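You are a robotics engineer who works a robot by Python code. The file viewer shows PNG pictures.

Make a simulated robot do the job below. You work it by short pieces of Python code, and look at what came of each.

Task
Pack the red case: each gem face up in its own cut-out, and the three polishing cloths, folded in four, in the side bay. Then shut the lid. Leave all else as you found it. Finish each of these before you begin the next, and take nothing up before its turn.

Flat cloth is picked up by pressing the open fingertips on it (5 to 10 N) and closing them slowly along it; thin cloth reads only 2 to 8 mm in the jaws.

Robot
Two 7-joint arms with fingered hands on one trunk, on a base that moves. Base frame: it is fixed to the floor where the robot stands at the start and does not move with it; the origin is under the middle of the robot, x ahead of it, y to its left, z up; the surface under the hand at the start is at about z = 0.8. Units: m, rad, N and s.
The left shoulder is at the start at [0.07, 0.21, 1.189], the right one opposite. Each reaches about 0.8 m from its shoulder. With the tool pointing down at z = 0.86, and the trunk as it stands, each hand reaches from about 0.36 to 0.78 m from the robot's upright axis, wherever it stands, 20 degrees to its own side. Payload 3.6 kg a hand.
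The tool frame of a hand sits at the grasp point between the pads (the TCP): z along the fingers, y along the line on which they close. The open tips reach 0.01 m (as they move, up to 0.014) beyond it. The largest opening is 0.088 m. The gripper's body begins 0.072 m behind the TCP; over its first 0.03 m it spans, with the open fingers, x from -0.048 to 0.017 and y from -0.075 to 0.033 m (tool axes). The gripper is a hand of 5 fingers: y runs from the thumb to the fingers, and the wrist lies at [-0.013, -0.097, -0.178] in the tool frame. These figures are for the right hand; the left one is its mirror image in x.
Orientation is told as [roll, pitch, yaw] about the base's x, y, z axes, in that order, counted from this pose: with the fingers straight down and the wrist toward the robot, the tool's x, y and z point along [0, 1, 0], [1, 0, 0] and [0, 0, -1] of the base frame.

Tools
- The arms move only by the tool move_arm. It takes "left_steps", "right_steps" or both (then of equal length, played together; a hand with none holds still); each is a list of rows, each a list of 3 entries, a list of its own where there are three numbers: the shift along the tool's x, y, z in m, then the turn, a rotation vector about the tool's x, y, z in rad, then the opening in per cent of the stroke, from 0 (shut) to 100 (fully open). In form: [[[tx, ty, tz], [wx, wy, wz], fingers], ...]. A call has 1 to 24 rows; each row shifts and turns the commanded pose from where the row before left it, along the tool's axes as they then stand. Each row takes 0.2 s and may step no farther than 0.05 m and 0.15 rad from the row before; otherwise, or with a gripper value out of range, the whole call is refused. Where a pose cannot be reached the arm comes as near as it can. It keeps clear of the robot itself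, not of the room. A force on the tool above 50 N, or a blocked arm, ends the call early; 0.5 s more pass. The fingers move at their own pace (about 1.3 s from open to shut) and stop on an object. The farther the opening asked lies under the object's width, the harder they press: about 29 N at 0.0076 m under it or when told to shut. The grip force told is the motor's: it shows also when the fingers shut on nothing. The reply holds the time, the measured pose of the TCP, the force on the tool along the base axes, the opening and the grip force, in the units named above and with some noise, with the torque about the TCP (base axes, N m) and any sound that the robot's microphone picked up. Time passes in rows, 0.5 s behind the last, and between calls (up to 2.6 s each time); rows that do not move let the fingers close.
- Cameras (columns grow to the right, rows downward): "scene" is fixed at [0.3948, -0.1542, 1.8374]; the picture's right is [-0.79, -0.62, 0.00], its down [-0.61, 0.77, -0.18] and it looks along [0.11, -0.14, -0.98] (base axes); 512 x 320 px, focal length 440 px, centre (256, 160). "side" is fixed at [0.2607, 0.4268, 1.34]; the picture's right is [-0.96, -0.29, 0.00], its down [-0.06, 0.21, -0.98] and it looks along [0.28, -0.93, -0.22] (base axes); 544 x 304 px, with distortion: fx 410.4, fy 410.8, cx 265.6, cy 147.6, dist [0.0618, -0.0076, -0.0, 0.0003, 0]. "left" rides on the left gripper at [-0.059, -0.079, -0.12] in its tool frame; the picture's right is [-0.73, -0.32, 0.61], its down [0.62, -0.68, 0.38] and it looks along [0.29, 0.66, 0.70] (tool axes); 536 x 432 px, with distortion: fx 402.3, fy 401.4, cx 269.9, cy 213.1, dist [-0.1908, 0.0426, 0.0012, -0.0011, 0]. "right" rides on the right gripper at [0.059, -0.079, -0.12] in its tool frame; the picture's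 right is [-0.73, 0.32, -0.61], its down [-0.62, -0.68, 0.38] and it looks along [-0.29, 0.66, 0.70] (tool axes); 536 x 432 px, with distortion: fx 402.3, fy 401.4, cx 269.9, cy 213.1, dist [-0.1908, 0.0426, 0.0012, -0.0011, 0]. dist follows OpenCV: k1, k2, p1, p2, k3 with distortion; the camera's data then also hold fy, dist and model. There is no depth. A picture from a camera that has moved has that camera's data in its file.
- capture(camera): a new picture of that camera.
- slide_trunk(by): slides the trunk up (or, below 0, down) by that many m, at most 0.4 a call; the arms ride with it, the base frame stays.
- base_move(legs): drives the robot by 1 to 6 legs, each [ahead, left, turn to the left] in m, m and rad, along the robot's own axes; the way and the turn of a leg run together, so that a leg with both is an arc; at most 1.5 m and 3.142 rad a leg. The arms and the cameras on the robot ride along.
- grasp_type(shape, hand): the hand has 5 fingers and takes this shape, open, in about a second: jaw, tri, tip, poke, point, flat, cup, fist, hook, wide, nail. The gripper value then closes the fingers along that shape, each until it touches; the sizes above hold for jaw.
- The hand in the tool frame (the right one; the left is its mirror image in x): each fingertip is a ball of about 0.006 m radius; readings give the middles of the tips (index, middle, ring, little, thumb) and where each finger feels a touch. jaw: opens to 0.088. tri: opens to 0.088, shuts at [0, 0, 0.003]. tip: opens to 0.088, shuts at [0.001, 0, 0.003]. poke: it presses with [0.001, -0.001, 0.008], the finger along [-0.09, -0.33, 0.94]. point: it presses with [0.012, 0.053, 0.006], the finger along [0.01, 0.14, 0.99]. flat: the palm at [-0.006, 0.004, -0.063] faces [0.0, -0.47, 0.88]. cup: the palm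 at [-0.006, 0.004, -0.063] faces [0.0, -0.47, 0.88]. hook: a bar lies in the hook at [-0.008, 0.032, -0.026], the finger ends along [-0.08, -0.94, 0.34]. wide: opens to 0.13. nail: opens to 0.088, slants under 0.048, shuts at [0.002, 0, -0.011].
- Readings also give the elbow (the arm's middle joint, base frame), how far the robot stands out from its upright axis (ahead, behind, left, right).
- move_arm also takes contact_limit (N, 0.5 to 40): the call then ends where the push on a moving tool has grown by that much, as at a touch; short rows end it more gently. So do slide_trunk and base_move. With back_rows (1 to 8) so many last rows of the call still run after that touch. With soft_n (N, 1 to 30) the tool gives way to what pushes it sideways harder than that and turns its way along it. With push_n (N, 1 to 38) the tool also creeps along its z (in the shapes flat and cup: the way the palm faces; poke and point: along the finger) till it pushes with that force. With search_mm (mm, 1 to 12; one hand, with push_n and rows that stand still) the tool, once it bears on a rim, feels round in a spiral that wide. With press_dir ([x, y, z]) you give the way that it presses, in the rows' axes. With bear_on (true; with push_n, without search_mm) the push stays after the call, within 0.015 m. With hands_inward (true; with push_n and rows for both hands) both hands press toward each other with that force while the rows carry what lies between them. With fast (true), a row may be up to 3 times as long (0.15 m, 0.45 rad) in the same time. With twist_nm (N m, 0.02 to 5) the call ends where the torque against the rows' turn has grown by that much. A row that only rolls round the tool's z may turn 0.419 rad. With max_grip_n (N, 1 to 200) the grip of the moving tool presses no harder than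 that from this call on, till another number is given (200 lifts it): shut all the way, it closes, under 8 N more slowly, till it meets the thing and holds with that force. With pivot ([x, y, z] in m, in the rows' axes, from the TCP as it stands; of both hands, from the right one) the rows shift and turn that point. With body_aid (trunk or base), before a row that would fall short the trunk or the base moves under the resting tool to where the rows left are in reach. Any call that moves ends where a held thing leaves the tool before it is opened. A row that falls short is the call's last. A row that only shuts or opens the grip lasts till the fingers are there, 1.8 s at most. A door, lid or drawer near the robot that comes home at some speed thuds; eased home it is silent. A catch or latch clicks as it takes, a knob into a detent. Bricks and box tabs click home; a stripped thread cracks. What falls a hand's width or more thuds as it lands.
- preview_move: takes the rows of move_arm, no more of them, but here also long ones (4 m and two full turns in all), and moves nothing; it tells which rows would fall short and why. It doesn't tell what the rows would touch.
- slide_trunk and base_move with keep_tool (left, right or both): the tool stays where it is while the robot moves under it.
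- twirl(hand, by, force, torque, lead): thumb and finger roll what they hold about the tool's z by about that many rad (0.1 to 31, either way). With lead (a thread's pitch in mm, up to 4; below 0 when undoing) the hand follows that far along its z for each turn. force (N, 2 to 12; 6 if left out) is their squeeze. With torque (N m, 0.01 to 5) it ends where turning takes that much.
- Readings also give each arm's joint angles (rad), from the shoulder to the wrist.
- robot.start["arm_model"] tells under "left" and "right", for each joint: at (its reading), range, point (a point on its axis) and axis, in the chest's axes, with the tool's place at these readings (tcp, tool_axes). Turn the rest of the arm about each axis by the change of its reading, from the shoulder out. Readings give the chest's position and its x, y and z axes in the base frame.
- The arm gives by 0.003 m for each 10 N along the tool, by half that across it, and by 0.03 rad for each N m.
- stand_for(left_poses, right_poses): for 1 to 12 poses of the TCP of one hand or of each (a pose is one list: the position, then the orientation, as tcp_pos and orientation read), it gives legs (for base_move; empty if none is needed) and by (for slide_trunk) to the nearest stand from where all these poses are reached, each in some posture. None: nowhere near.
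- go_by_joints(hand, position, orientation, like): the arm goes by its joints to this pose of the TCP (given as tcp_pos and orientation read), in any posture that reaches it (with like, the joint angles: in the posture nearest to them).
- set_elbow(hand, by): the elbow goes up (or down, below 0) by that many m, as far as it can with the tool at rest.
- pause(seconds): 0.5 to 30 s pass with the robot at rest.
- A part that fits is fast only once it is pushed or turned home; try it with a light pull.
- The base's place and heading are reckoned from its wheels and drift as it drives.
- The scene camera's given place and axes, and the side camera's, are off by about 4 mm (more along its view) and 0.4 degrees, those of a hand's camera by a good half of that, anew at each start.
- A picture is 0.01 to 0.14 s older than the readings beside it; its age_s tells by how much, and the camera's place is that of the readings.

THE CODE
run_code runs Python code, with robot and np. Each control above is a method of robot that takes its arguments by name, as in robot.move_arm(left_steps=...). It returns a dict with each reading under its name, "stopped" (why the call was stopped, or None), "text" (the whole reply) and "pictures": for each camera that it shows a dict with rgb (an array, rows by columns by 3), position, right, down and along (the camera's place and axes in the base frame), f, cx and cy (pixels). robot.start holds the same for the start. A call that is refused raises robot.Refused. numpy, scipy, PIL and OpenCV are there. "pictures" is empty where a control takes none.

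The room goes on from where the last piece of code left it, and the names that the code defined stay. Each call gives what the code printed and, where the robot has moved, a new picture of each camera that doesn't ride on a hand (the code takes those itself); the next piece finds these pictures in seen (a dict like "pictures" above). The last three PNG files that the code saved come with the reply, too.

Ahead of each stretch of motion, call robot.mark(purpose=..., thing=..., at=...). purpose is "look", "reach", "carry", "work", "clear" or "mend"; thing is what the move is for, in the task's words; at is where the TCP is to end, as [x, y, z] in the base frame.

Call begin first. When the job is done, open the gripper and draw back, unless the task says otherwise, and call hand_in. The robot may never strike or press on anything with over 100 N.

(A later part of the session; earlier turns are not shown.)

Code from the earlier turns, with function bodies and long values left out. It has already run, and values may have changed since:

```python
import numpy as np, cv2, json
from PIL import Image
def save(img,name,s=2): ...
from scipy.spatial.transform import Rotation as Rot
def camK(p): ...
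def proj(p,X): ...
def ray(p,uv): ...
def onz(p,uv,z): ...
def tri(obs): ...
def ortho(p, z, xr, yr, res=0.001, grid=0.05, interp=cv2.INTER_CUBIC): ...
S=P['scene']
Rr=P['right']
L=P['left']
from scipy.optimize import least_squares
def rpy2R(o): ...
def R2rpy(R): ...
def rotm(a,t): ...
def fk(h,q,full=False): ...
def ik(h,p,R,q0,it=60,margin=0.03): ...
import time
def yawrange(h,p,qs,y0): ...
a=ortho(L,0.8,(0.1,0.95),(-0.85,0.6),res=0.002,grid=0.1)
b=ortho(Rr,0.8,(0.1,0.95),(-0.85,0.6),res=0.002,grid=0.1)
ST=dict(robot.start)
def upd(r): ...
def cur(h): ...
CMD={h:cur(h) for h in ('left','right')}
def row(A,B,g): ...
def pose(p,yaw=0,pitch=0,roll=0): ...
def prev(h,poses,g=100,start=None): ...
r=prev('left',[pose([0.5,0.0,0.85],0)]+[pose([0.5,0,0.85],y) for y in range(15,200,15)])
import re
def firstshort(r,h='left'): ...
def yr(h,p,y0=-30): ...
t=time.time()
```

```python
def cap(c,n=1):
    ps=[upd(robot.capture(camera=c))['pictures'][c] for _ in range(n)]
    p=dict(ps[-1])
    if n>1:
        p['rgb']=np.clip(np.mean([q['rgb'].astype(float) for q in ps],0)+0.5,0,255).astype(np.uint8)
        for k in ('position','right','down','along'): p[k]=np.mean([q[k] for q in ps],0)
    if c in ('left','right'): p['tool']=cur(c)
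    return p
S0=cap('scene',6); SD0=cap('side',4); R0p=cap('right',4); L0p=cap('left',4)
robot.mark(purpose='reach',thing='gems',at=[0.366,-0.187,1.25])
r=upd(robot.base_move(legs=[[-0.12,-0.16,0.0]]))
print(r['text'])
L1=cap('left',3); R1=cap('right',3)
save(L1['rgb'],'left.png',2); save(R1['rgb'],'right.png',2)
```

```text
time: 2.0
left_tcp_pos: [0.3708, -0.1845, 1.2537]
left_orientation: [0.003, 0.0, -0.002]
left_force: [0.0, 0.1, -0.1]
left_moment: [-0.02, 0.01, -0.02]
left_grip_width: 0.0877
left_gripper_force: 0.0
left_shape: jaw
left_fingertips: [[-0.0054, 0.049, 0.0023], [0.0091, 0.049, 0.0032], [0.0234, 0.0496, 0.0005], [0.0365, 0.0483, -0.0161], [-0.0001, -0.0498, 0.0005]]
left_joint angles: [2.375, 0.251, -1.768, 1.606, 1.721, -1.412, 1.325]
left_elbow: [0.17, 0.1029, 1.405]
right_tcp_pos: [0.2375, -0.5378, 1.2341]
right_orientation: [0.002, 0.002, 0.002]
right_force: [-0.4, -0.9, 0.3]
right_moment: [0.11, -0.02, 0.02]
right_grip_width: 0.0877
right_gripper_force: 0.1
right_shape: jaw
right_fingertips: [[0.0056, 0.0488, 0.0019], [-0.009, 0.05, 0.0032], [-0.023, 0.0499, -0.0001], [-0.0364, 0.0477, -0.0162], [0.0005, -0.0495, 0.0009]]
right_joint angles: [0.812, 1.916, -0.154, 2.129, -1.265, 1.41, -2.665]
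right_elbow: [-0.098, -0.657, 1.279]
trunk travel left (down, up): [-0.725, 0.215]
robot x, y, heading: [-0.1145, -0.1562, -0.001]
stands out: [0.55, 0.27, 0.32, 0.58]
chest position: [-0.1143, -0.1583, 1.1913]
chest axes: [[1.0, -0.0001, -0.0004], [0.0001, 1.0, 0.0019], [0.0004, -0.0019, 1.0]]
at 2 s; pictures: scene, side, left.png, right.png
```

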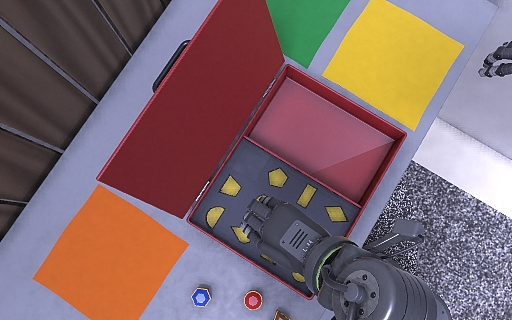

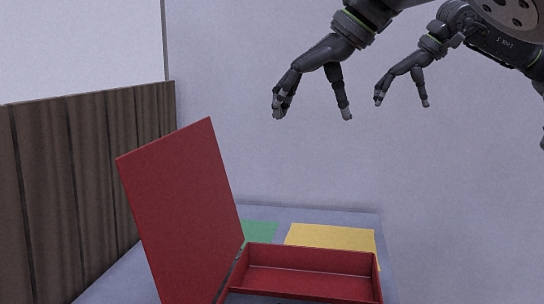

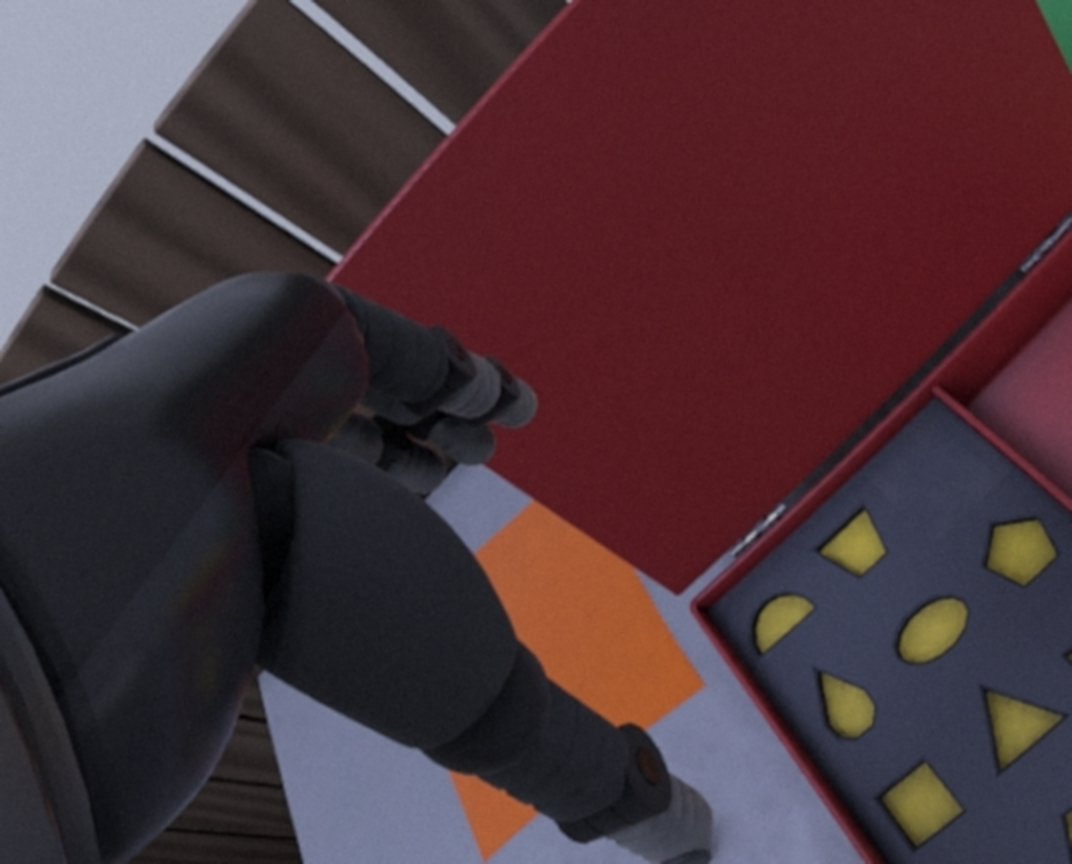

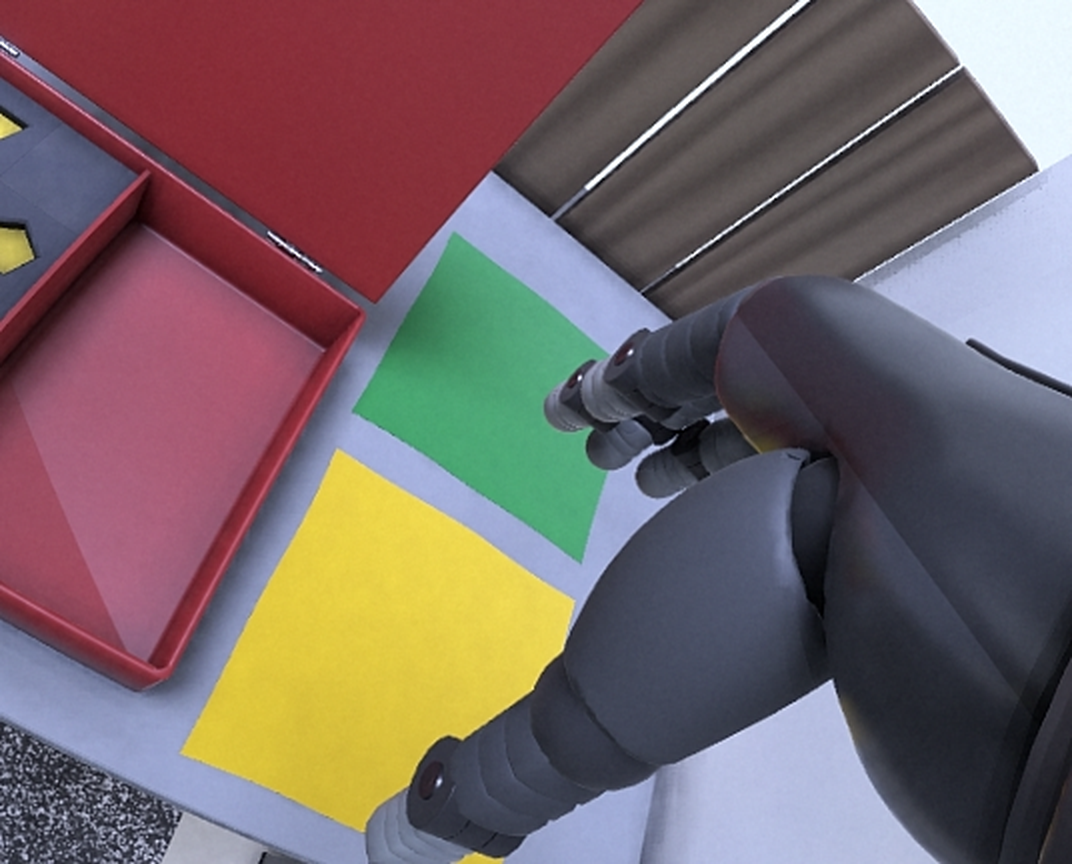

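```python
CMD={h:cur(h) for h in ('left','right')}
S1=cap('scene',4)
# camera in tool frame, from the told data
def camtool(p):
    K,d,R,c=camK(p); tp,tR=p['tool']; return R@tR, tR.T@(c-tp)
CT={'left':camtool(L1),'right':camtool(R1)}
print(CT, camtool(L0p))
def simcam(h,A):
    p=dict(L1 if h=='left' else R1); Rc=CT[h][0]@A[1].T
    p['right'],p['down'],p['along']=Rc; p['position']=A[0]+A[1]@CT[h][1]; p['tool']=A; return p
hm=np.zeros((432,536),np.uint8)
cv2.fillPoly(hm,[np.array([(0,190),(140,133),(170,140),(230,165),(272,200),(245,235),(225,250),(262,320),(330,365),(358,410),(358,432),(300,420),(210,375),(130,335),(100,390),(50,432),(0,432)])],1)
def vis(p,X):
    uv=proj(p,X); ok=(uv[:,0]>5)&(uv[:,0]<530)&(uv[:,1]>5)&(uv[:,1]<426)
    u=np.clip(uv.astype(int),0,[535,431]); return ok&(hm[u[:,1],u[:,0]]==0)
G=np.array([[x,y,0.81] for x in np.arange(0.2,0.46,0.03) for y in np.arange(-0.06,0.4,0.03)])
def chest(): return np.array(ST['chest position']), np.array(ST['chest axes']).T
def ikb(h,A,q,it=60):
    c,Rc=chest(); return ik(h,Rc.T@(A[0]-c),Rc.T@A[1],q,it)
res=[]
for x in (0.22,0.26,0.3,0.34):
  for y in (-0.15,-0.1,-0.05,0,0.05,0.1):
    for z in (0.95,1.0,1.05,1.1):
      for yaw in (0,20,40,55,70):
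        for pit in (0,15):
          A=pose([x,y,z],yaw,pit); v=vis(simcam('left',A),G).mean()
          if v>0.7: res.append((round(v,2),x,y,z,yaw,pit))
res.sort(reverse=True)
n=0
for rr in res:
    q,ok=ikb('left',pose(rr[1:4],rr[4],rr[5]),ST['left_joint angles'])
    if ok: print(rr,np.round(q,2)); n+=1
    if n>25: break
print(len(res),res[:10])
```

```text
{'left': (array([[-0.72642016, -0.32258745,  0.60683695],
       [ 0.6229146 , -0.6820735 ,  0.38308374],
       [ 0.2903294 ,  0.65628735,  0.69641637]]), array([-0.05849832, -0.07938244, -0.12027604])), 'right': (array([[-0.72632904,  0.32146695, -0.60754022],
       [-0.62294145, -0.68143502,  0.38417478],
       [-0.29049969,  0.65749929,  0.69520113]]), array([ 0.05889765, -0.07982148, -0.11912304]))} (array([[-0.72656447, -0.32333368,  0.60626678],
       [ 0.62363828, -0.68069572,  0.38435482],
       [ 0.28840834,  0.65734973,  0.69621258]]), array([-0.05835948, -0.0797    , -0.12031696]))
(np.float64(0.94), 0.22, -0.05, 1.1, 70, 15) [ 2.66  0.4  -2.22  2.3   2.15 -1.31  2.62]
(np.float64(0.94), 0.22, -0.1, 1.1, 70, 15) [ 2.62  0.24 -2.14  2.2   2.23 -1.29  2.66]
(np.float64(0.94), 0.22, -0.15, 1.1, 70, 15) [ 2.6   0.08 -2.09  2.07  2.31 -1.29  2.68]
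(np.float64(0.92), 0.22, 0, 1.1, 70, 15) [ 2.7   0.57 -2.31  2.38  2.06 -1.36  2.55]
(np.float64(0.92), 0.22, -0.05, 1.05, 70, 15) [ 2.49  0.38 -2.22  2.36  1.98 -1.26  2.78]
(np.float64(0.9), 0.22, -0.1, 1.1, 70, 0) [ 2.73 -0.02 -2.18  2.14  2.29 -1.35  2.67]
(np.float64(0.9), 0.22, -0.1, 1.05, 70, 15) [ 2.47  0.22 -2.15  2.25  2.07 -1.24  2.82]
(np.float64(0.9), 0.22, -0.1, 1.05, 70, 0) [ 2.55 -0.04 -2.18  2.18  2.14 -1.32  2.85]
(np.float64(0.9), 0.22, -0.15, 1.1, 70, 0) [ 2.73 -0.17 -2.15  1.99  2.39 -1.36  2.65]
(np.float64(0.89), 0.26, -0.05, 1.1, 70, 0) [ 2.68  0.13 -2.31  2.16  2.13 -1.35  2.59]
(np.float64(0.89), 0.22, -0.05, 1.1, 70, 0) [ 2.74  0.13 -2.25  2.28  2.19 -1.34  2.67]
(np.float64(0.88), 0.26, 0, 1.1, 70, 15) [ 2.64  0.54 -2.34  2.25  2.02 -1.36  2.47]
(np.float64(0.88), 0.26, -0.05, 1.1, 70, 15) [ 2.59  0.38 -2.26  2.17  2.11 -1.33  2.54]
(np.float64(0.88), 0.26, -0.1, 1.1, 70, 0) [ 2.67 -0.03 -2.26  2.03  2.23 -1.36  2.59]
(np.float64(0.88), 0.22, 0, 1.05, 70, 15) [ 2.53  0.57 -2.31  2.44  1.89 -1.31  2.7 ]
(np.float64(0.88), 0.22, -0.1, 1.0, 70, 0) [ 2.44 -0.12 -2.24  2.19  2.04 -1.23  2.97]
(np.float64(0.88), 0.22, -0.1, 0.95, 70, 0) [ 2.47 -0.36 -2.4   2.17  2.1  -0.95  2.97]
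(np.float64(0.88), 0.22, -0.15, 1.05, 70, 15) [ 2.45  0.06 -2.09  2.11  2.15 -1.24  2.83]
(np.float64(0.88), 0.22, -0.15, 1.05, 70, 0) [ 2.55 -0.18 -2.13  2.03  2.24 -1.34  2.82]
(np.float64(0.87), 0.26, -0.15, 1.1, 70, 15) [ 2.54  0.08 -2.14  1.95  2.26 -1.32  2.6 ]
(np.float64(0.87), 0.22, -0.05, 1.05, 70, 0) [ 2.57  0.11 -2.25  2.32  2.04 -1.31  2.86]
(np.float64(0.87), 0.22, -0.15, 1.0, 70, 0) [ 2.38 -0.22 -2.16  2.03  2.1  -1.31  2.97]
(np.float64(0.86), 0.22, -0.05, 1.0, 70, 0) [ 2.49 -0.02 -2.34  2.33  1.95 -1.17  2.97]
(np.float64(0.85), 0.3, -0.05, 1.1, 70, 0) [ 2.62  0.11 -2.36  2.03  2.09 -1.36  2.51]
(np.float64(0.85), 0.26, 0, 1.05, 70, 15) [ 2.48  0.56 -2.33  2.3   1.86 -1.33  2.61]
(np.float64(0.85), 0.26, -0.05, 1.05, 70, 15) [ 2.44  0.38 -2.25  2.22  1.95 -1.29  2.68]
160 [(np.float64(0.94), 0.22, -0.05, 1.1, 70, 15), (np.float64(0.94), 0.22, -0.1, 1.1, 70, 15), (np.float64(0.94), 0.22, -0.15, 1.1, 70, 15), (np.float64(0.92), 0.22, 0, 1.1, 70, 15), (np.float64(0.92), 0.22, -0.05, 1.05, 70, 15), (np.float64(0.9), 0.22, -0.1, 1.1, 70, 0), (np.float64(0.9), 0.22, -0.1, 1.05, 70, 15), (np.float64(0.9), 0.22, -0.1, 1.05, 70, 0), (np.float64(0.9), 0.22, -0.15, 1.1, 70, 0), (np.float64(0.89), 0.26, -0.05, 1.1, 70, 0)]
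at 2 s; pictures: none, as the robot has not moved
```

```python
from scipy.spatial.transform import Slerp
GRIP={'left':100.,'right':100.}
LOG=[]
def sample(A,wps,dl=0.04,da=0.13,smooth=0.0):
    """wps: list of (pose, grip or None); returns list of (pose, fraction info)"""
    out=[];P=A
    for B,g0,g1 in wps:
        d=np.linalg.norm(B[0]-P[0]); rv=Rot.from_matrix(P[1].T@B[1]).as_rotvec(); a=np.linalg.norm(rv)
        n=max(1,int(np.ceil(max(d/dl,a/da)-1e-9)))
        for k in range(1,n+1):
            s=k/n; out.append(((P[0]+(B[0]-P[0])*s,P[1]@Rot.from_rotvec(rv*s).as_matrix()),g0+(g1-g0)*s))
        P=B
    return out
def mkrows(h,seq,A=None):
    A=A or CMD[h]; rows=[]
    for B,g in seq: rows.append(row(A,B,g)); A=B
    return rows
def path(h,wps,dl=0.04,da=0.13):
    W=[];g=GRIP[h]
    for w in wps:
        if isinstance(w[0],tuple): B,g1=w
        else: B,g1=w,g
        W.append((B,g1,g1)); g=g1
    return sample(CMD[h],W,dl,da)
def brief(r,h):
    p,R=cur(h); e=(p-CMD[h][0])*1000; er=np.degrees(Rot.from_matrix(R@CMD[h][1].T).as_rotvec())
    print(h,'t',r.get('time'),'pos',np.round(p,4),'rpy',np.round(np.degrees(ST[h+'_orientation']),1),'err mm',np.round(e,1),'deg',np.round(er,1),'F',r.get(h+'_force'),'w',r.get(h+'_grip_width'),'gf',r.get(h+'_gripper_force'),'stop',r['stopped'])
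    extra=[l for l in r['text'].split('\n') if not re.match(r'(time|left_(tcp_pos|orientation|force|moment|grip_width|gripper_force|shape|fingertips|joint angles|elbow)|right_(tcp_pos|orientation|force|moment|grip_width|gripper_force|shape|fingertips|joint angles|elbow)|trunk travel left|robot x|stands out|chest )',l)]
    if extra: print('   ',extra)
def run(h,seq,check=True,**kw):
    r=None
    for i in range(0,len(seq),24):
        part=seq[i:i+24]; rows=mkrows(h,part)
        if check:
            pr=robot.preview_move(**{h+'_steps':rows})
            if firstshort(pr,h)[0] is not None: print('NOT MOVED:',pr['text']); return None
        r=upd(robot.move_arm(**{h+'_steps':rows},**kw)); LOG.append(r['text'])
        CMD[h]=part[-1][0]; GRIP[h]=part[-1][1]
        brief(r,h)
        if r['stopped'] or 'push_n' in kw or 'soft_n' in kw:
            CMD[h]=cur(h)
            if r['stopped']: break
    return r
def go(h,wps,dl=0.04,da=0.13,**kw): return run(h,path(h,wps,dl,da),**kw)
LP=[L1]
robot.mark(purpose='reach',thing='red round gem',at=[0.28,-0.17,1.09])
r=go('left',[pose([0.28,-0.17,1.09],10)])
LP.append(cap('left',4)); save(LP[-1]['rgb'],'l1.png',2)
robot.mark(purpose='look',thing='gems',at=[0.26,-0.09,1.03])
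r=go('left',[pose([0.26,-0.09,1.03],55,5)])
LP.append(cap('left',4)); save(LP[-1]['rgb'],'l2.png',2)
save(ortho(LP[-1],0.81,(0.1,0.7),(-0.2,0.55),res=0.0007),'o.png',1)
```

```text
left t 4.3 pos [ 0.2794 -0.1681  1.0897] rpy [-0.1 -0.1 10.1] err mm [-0.6  1.9 -0.3] deg [-0.1 -0.1  0.1] F [0.2, 0.2, 0.1] w 0.0877 gf 0.0 stop None
    ["left joints allow a turn about the tool's z of: [2.967, -1.047]"]
left t 6.4 pos [ 0.259  -0.0879  1.0294] rpy [-0.1  5.2 55. ] err mm [-1.   2.1 -0.6] deg [-0.2  0.   0. ] F [-0.1, -0.7, 0.2] w 0.0877 gf 0.0 stop None
    ["left joints allow a turn about the tool's z of: [1.745, -1.222]"]
at 6 s; pictures: scene, side, l1.png, l2.png, o.png
```

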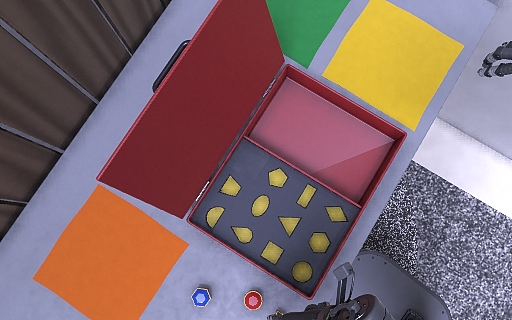

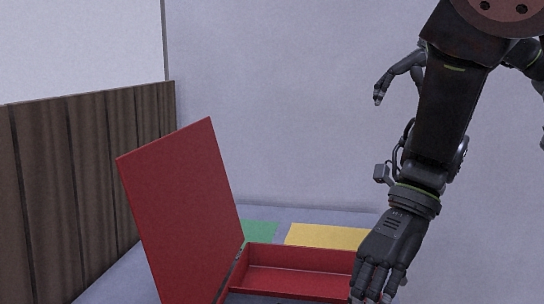

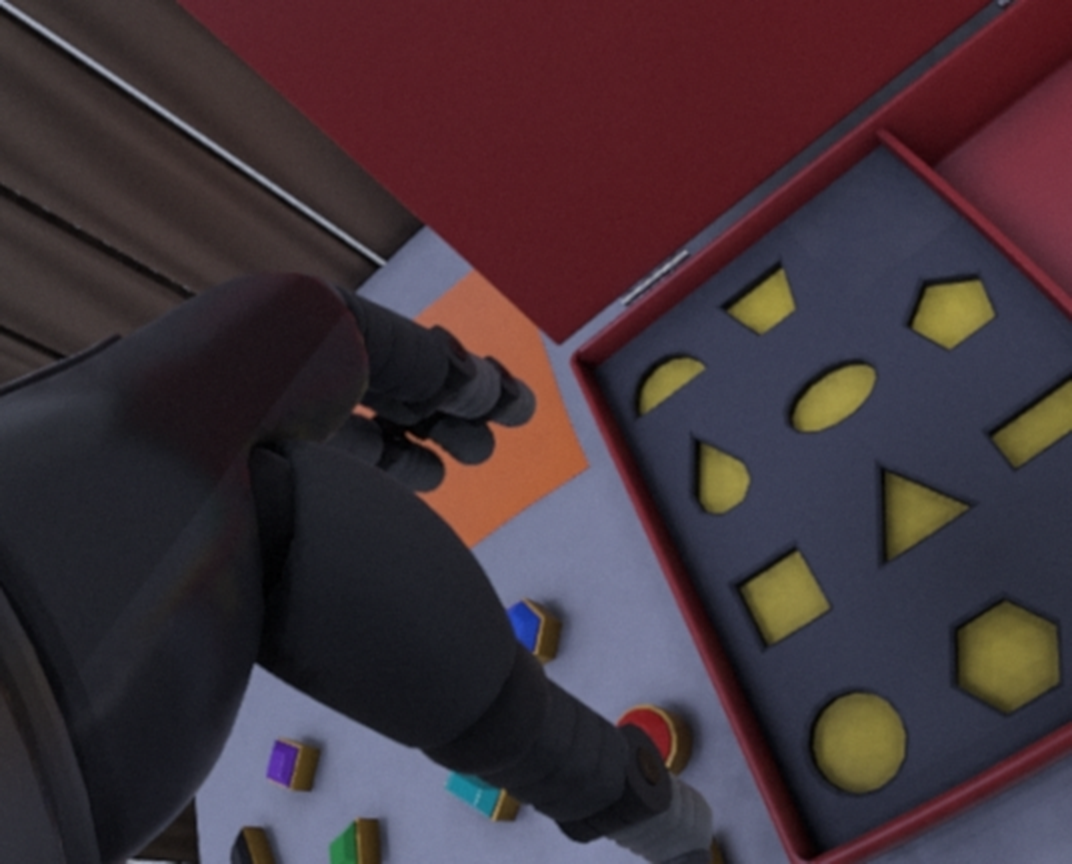

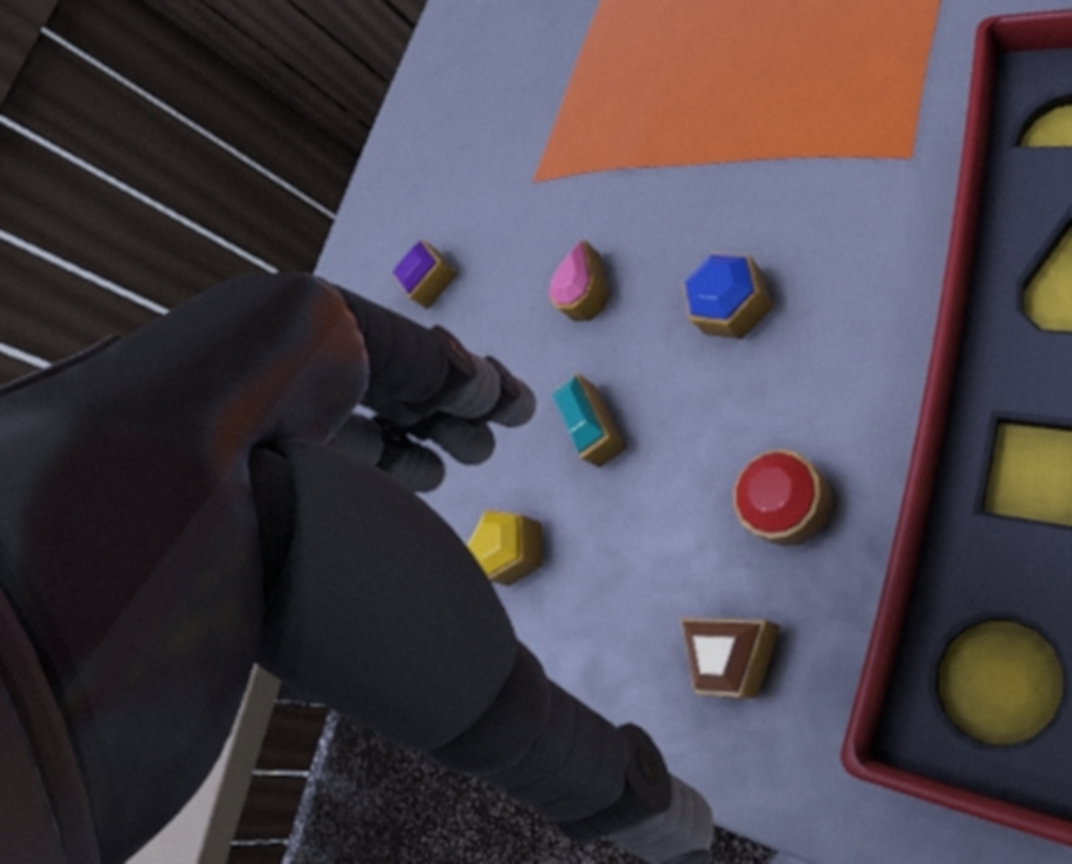

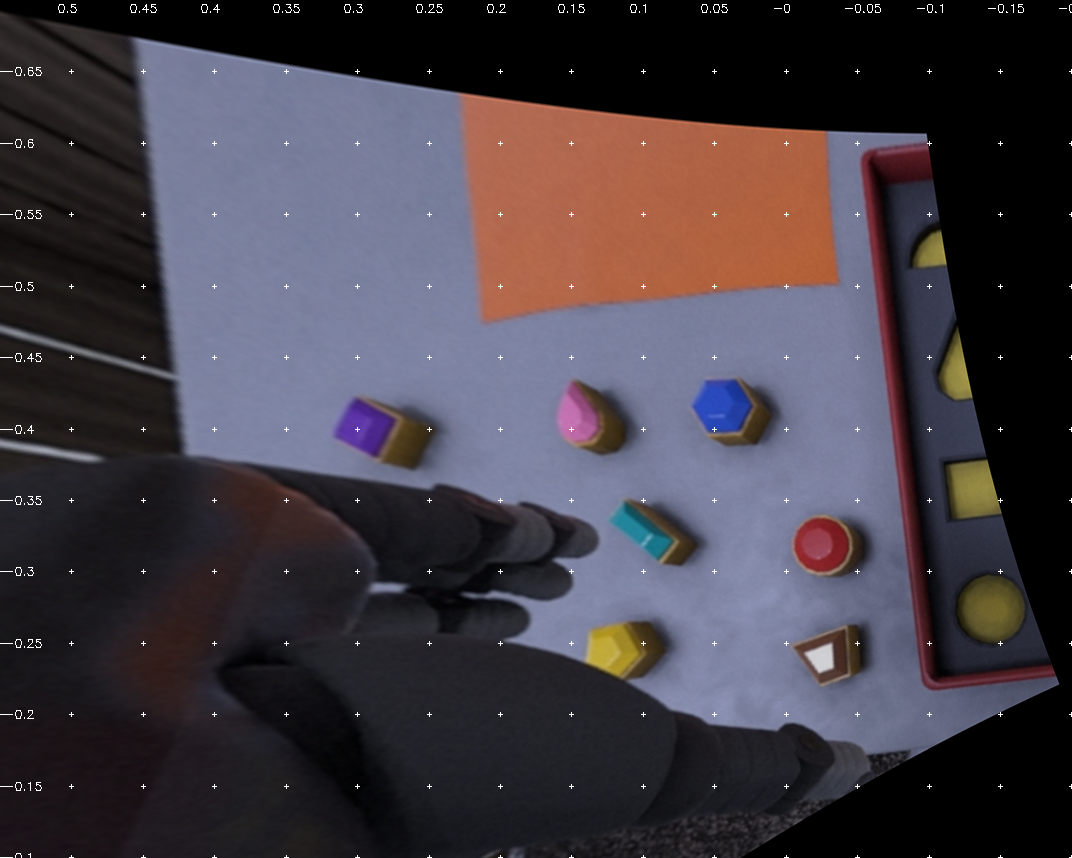

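```python
def crop(p,box,s,name=None):
    x0,y0,x1,y1=box; im=cv2.resize(p['rgb'][y0:y1,x0:x1],None,fx=s,fy=s,interpolation=cv2.INTER_CUBIC)
    if name: Image.fromarray(im).save(name)
    return im
def gam(im,g=0.7): return (255*(im/255.)**g).astype(np.uint8)
S2=cap('scene',6)
Image.fromarray(gam(crop(LP[1],(280,100,536,432),4))).save('a.png')
Image.fromarray(gam(crop(LP[2],(180,100,440,370),5))).save('b.png')
Image.fromarray(gam(crop(S2,(180,130,370,320),6))).save('c.png')
```

```text
at 6 s; pictures: a.png, b.png, c.png
```

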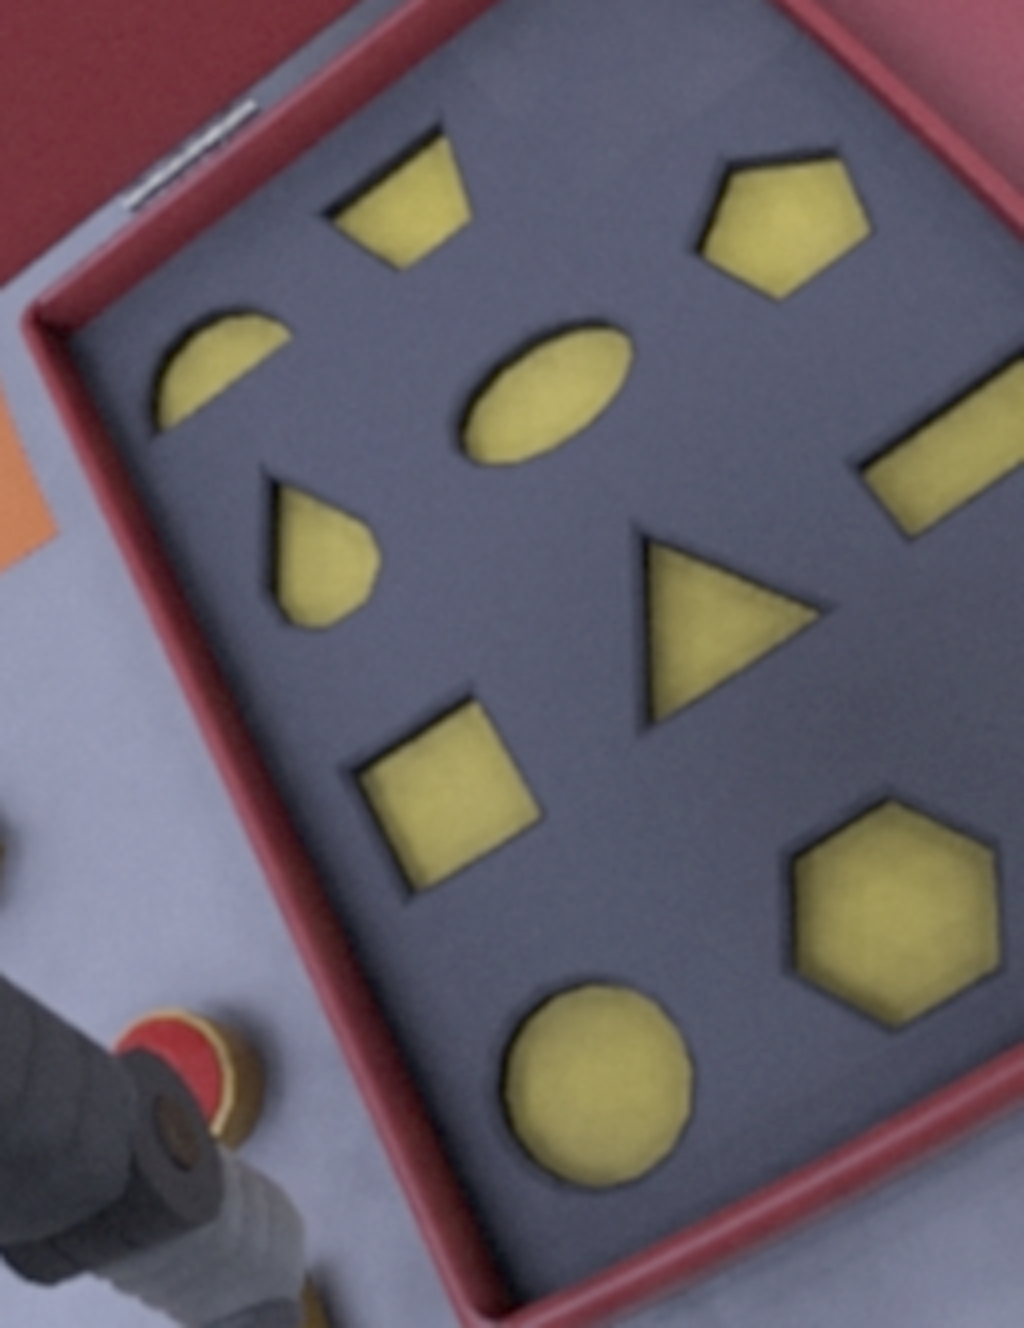

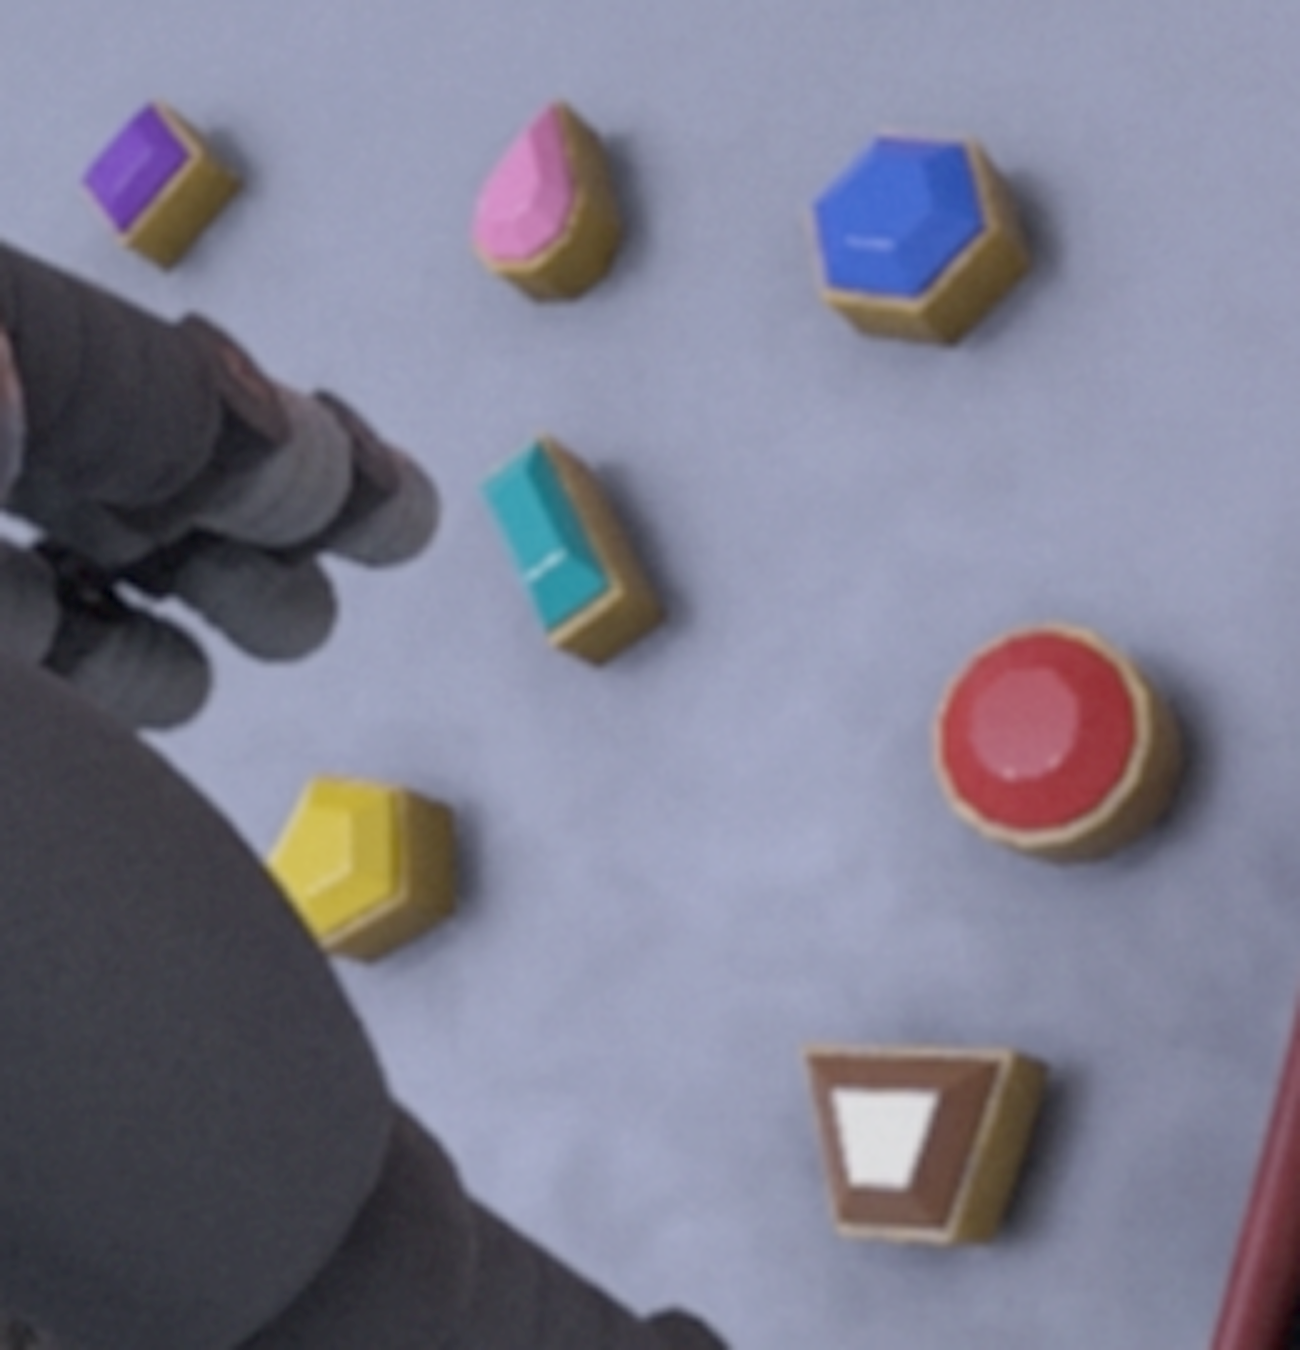

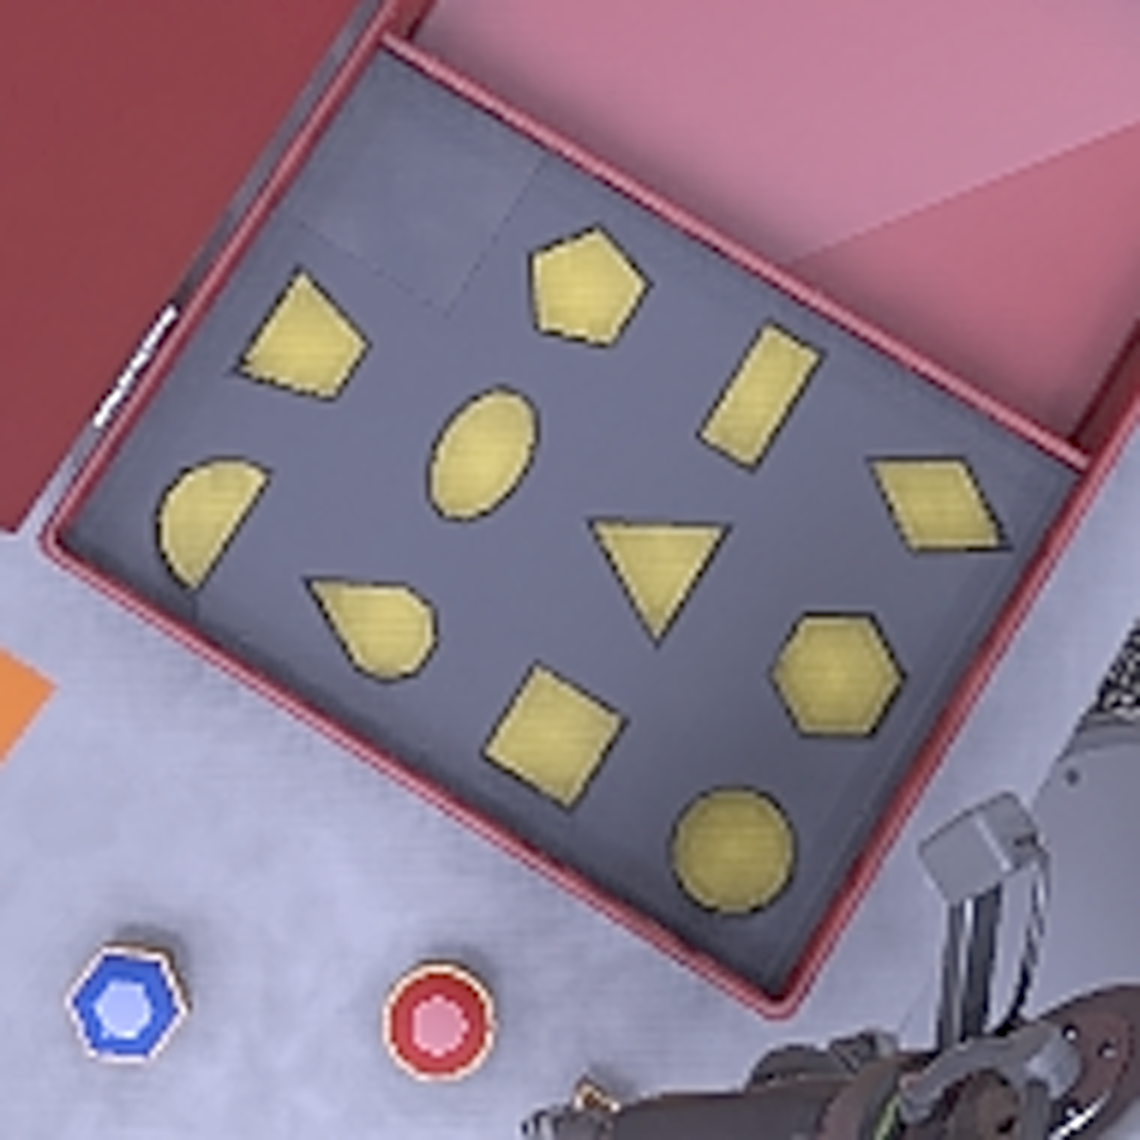

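```python
from scipy import ndimage as ndi
def reg(n,r,a0=0): a=a0+2*np.pi*np.arange(n)/n; return np.c_[r*np.cos(a),r*np.sin(a)]
def hull(P): 
    from scipy.spatial import ConvexHull
    return P[ConvexHull(P).vertices]
def shape(name,s):
    if name=='round': return reg(32,s[0])
    if name=='hex': return reg(6,s[0],np.pi/2)
    if name=='pent': return reg(5,s[0])
    if name=='tri': return reg(3,s[0])
    if name=='square': return reg(4,s[0]*2**.5,np.pi/4)
    if name=='rect': return np.array([[s[0],s[1]],[-s[0],s[1]],[-s[0],-s[1]],[s[0],-s[1]]])
    if name=='rhomb': return np.array([[s[0],0],[0,s[1]],[-s[0],0],[0,-s[1]]])
    if name=='oval': return reg(32,1)*np.array([s[0],s[1]])
    if name=='trap': return np.array([[s[0],s[1]],[-s[0],s[2]],[-s[0],-s[2]],[s[0],-s[1]]])
    if name=='half':  # s0 radius, s1 extra depth behind the arc's centre
        a=np.linspace(-np.pi/2,np.pi/2,15); P=np.c_[s[0]*np.cos(a),s[1]*np.sin(a)]; return P-[0.45*s[0],0]
    if name=='drop':  # s0 radius, s1 apex distance from the circle's centre
        a0=np.arccos(s[0]/s[1]); a=np.linspace(a0,2*np.pi-a0,15); P=np.vstack([[s[1],0],np.c_[s[0]*np.cos(a),s[0]*np.sin(a)]]); return P-[0.005,0]
def R2(a): return np.array([[np.cos(a),-np.sin(a)],[np.sin(a),np.cos(a)]])
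def sdpoly(P,X):
    E=np.roll(P,-1,0)-P; N=np.c_[E[:,1],-E[:,0]]; N/=np.linalg.norm(N,axis=1,keepdims=True)
    return (X@N.T-(N*P).sum(1)).max(1)
CUT0={'round':((0.268,-0.162),[0.023]),'hex':((0.276,-0.24),[0.025]),'rhomb':((0.285,-0.317),[0.03,0.02]),
 'square':((0.349,-0.154),[0.02]),'tri':((0.357,-0.231),[0.03]),'rect':((0.366,-0.308),[0.013,0.026]),
 'drop':((0.427,-0.145),[0.017,0.038]),'oval':((0.436,-0.222),[0.018,0.026]),'pent':((0.445,-0.299),[0.024]),
 'half':((0.508,-0.137),[0.03,0.027]),'trap':((0.517,-0.213),[0.019,0.023,0.014])}
CUTN=list(CUT0)
def corr(p,d):
    """d: 3 shifts + 3 turns, in the camera's own axes"""
    K,dd,R,c=camK(p); q=dict(p); Rn=Rot.from_rotvec(d[3:6]).as_matrix()@R
    q['right'],q['down'],q['along']=Rn; q['position']=c+R.T@d[:3]; return q
def yellowpts(p,minarea=60):
    im=p['rgb'].astype(float); Y=(im[...,0]+im[...,1])/2-im[...,2]
    m=(Y>18)&(np.abs(im[...,0]-im[...,1])<0.22*im[...,0])
    if 'tool' in p: pass
    lab,n=ndi.label(m); out=[]
    for i in range(1,n+1):
        mm=lab==i
        if mm.sum()<minarea: continue
        cs,_=cv2.findContours(mm.astype(np.uint8),cv2.RETR_EXTERNAL,cv2.CHAIN_APPROX_NONE); c=max(cs,key=len)[:,0,:].astype(float)
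        Ys=ndi.gaussian_filter(Y,1.0); gy,gx=np.gradient(Ys); pts=[]
        for u in c:
            if u[0]<4 or u[1]<4 or u[0]>im.shape[1]-5 or u[1]>im.shape[0]-5: continue
            g=np.array([gx[int(u[1]),int(u[0])],gy[int(u[1]),int(u[0])]]); g/=-(np.linalg.norm(g)+1e-9)
            ts=np.linspace(-3,3,25); v=ndi.map_coordinates(Y,[u[1]+ts*g[1],u[0]+ts*g[0]],order=1)
            mid=(v[:3].mean()+v[-3:].mean())/2; k=np.where((v[:-1]>=mid)&(v[1:]<mid))[0]
            if len(k)!=1 or v[0]-v[-1]<20: continue
            k=k[0]; t=ts[k]+(v[k]-mid)/(v[k]-v[k+1])*0.25; pts.append(u+t*g)
        yy,xx=np.nonzero(mm)
        if len(pts)>12: out.append((np.array([xx.mean(),yy.mean()]),np.array(pts)))
    return out
def cutobs(p,cent,z=0.84,tol=0.022):
    o={}
    for c,pts in yellowpts(p):
        X=onz(p,c,z)[0]; d={k:np.linalg.norm(X[:2]-np.array(v)) for k,v in cent.items()}; k=min(d,key=d.get)
        if d[k]<tol and (k not in o or len(pts)>len(o[k])): o[k]=pts
    return o
cent={k:np.array(v[0])*1.0+np.array([0.002,0.008]) for k,v in CUT0.items()}
views=[('S',S2),('L',LP[0]),('L',LP[1]),('L',LP[2])]
OBS=[cutobs(p,cent,tol=0.03) for t,p in views]
for o in OBS: print({k:len(v) for k,v in o.items()})
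def unpack(x):
    i=0; d={}
    d['S']=x[0:6]; d['L']=x[6:12]; d['zt'],d['dep'],d['th'],d['bS'],d['bL'],d['ch']=x[12:18]; i=18; d['cut']={}
    for k in CUTN:
        n=len(CUT0[k][1]); d['cut'][k]=(x[i:i+2],x[i+2:i+2+n]); i+=2+n
    d['pv']=x[i:].reshape(-1,6); return d
def cutres(q,pts,c,s,name,d):
    cc,D=ray(q,pts); P=shape(name,s)@R2(d['th']).T+c; r=[]
    for z in (d['zt']-d['dep'],d['zt']):
        t=(z-cc[2])/D[:,2]; X=cc+D*t[:,None]; r.append(sdpoly(P,X[:,:2]))
    return np.maximum(r[0],r[1])*q['f']/t
def resid(x):
    d=unpack(x); out=[]
    for (t,p),o,pv in zip(views,OBS,d['pv']):
        q=corr(corr(p,d[t]),pv)
        for k,pts in o.items(): out.append((cutres(q,pts,*d['cut'][k],k,d)-d['b'+t])/0.35*0.5)
    out+= [d['S']/np.array([.008,.008,.01,.01,.01,.01]), d['L']/np.array([.0025,.0025,.0025,.004,.004,.004]), (d['pv']/np.array([.0005]*3+[.0015]*3)).ravel(),[d['bS']/0.2,d['bL']/0.2,d['ch']/0.001]]
    return np.concatenate(out)
x0=np.r_[np.zeros(12),0.845,0.01,np.radians(6.3),0,0,0,np.concatenate([np.r_[cent[k],CUT0[k][1]] for k in CUTN]),np.zeros(6*len(views))]
sol=least_squares(resid,x0,loss='soft_l1',x_scale=np.where(np.isin(np.arange(len(x0)),[15,16]),0.1,0.001))
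XB=sol.x; D=unpack(XB); np.set_printoptions(suppress=True,linewidth=200,precision=4)
print('rms',np.std(resid(XB))*0.7); 
for k,v in D.items():
    if k=='cut':
        for kk,vv in v.items(): print(kk,vv[0],vv[1]*1000, R2(-D['th'])@vv[0])
    else: print(k,v)
```

```text
{'pent': 51, 'trap': 49, 'rect': 50, 'oval': 51, 'half': 51, 'rhomb': 52, 'tri': 54, 'drop': 50, 'hex': 55, 'square': 53, 'round': 54}
{'trap': 74, 'pent': 89, 'half': 72, 'oval': 89, 'drop': 81, 'tri': 99, 'square': 89}
{'trap': 80, 'pent': 103, 'half': 77, 'oval': 102, 'rect': 74, 'drop': 86, 'tri': 117, 'square': 111, 'hex': 146, 'round': 132}
{'half': 46, 'drop': 57, 'square': 110, 'round': 169}
rms 0.2387837572585228
S [-0.0062  0.0023  0.0004  0.0092  0.0047  0.0041]
L [ 0.0014 -0.0009 -0.0011  0.002   0.     -0.0034]
zt 0.8433034110302311
dep 0.006509248903684863
th 0.11351078662223037
bS 0.037497162915780355
bL 0.03583102920157209
ch 1.815671491410178e-22
round [ 0.2737 -0.1476] [21.6913] [ 0.2552 -0.1776]
hex [ 0.2822 -0.2217] [24.0161] [ 0.2553 -0.2522]
rhomb [ 0.2909 -0.2954] [28.6958 19.1551] [ 0.2556 -0.3264]
square [ 0.3507 -0.1389] [18.3598] [ 0.3327 -0.1777]
tri [ 0.3591 -0.2127] [27.8715] [ 0.3327 -0.252 ]
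rect [ 0.3678 -0.2864] [11.0789 24.9342] [ 0.333  -0.3262]
drop [ 0.427  -0.1299] [16.0482 34.2741] [ 0.4095 -0.1775]
oval [ 0.4362 -0.2037] [15.989  25.6225] [ 0.4103 -0.2518]
pent [ 0.4446 -0.2775] [23.3218] [ 0.4103 -0.326 ]
half [ 0.504 -0.121] [27.933  24.9163] [ 0.4871 -0.1773]
trap [ 0.5131 -0.1948] [18.015  22.3725 11.6876] [ 0.4877 -0.2517]
pv [[-0.      0.      0.      0.0002  0.0001  0.0001]
 [ 0.     -0.      0.0002 -0.0001 -0.0001  0.0001]
 [ 0.      0.0001 -0.0004  0.0001 -0.0002 -0.0003]
 [ 0.     -0.0001  0.0001  0.0002  0.0003 -0.0002]]
at 6 s; pictures: none, as the robot has not moved
```

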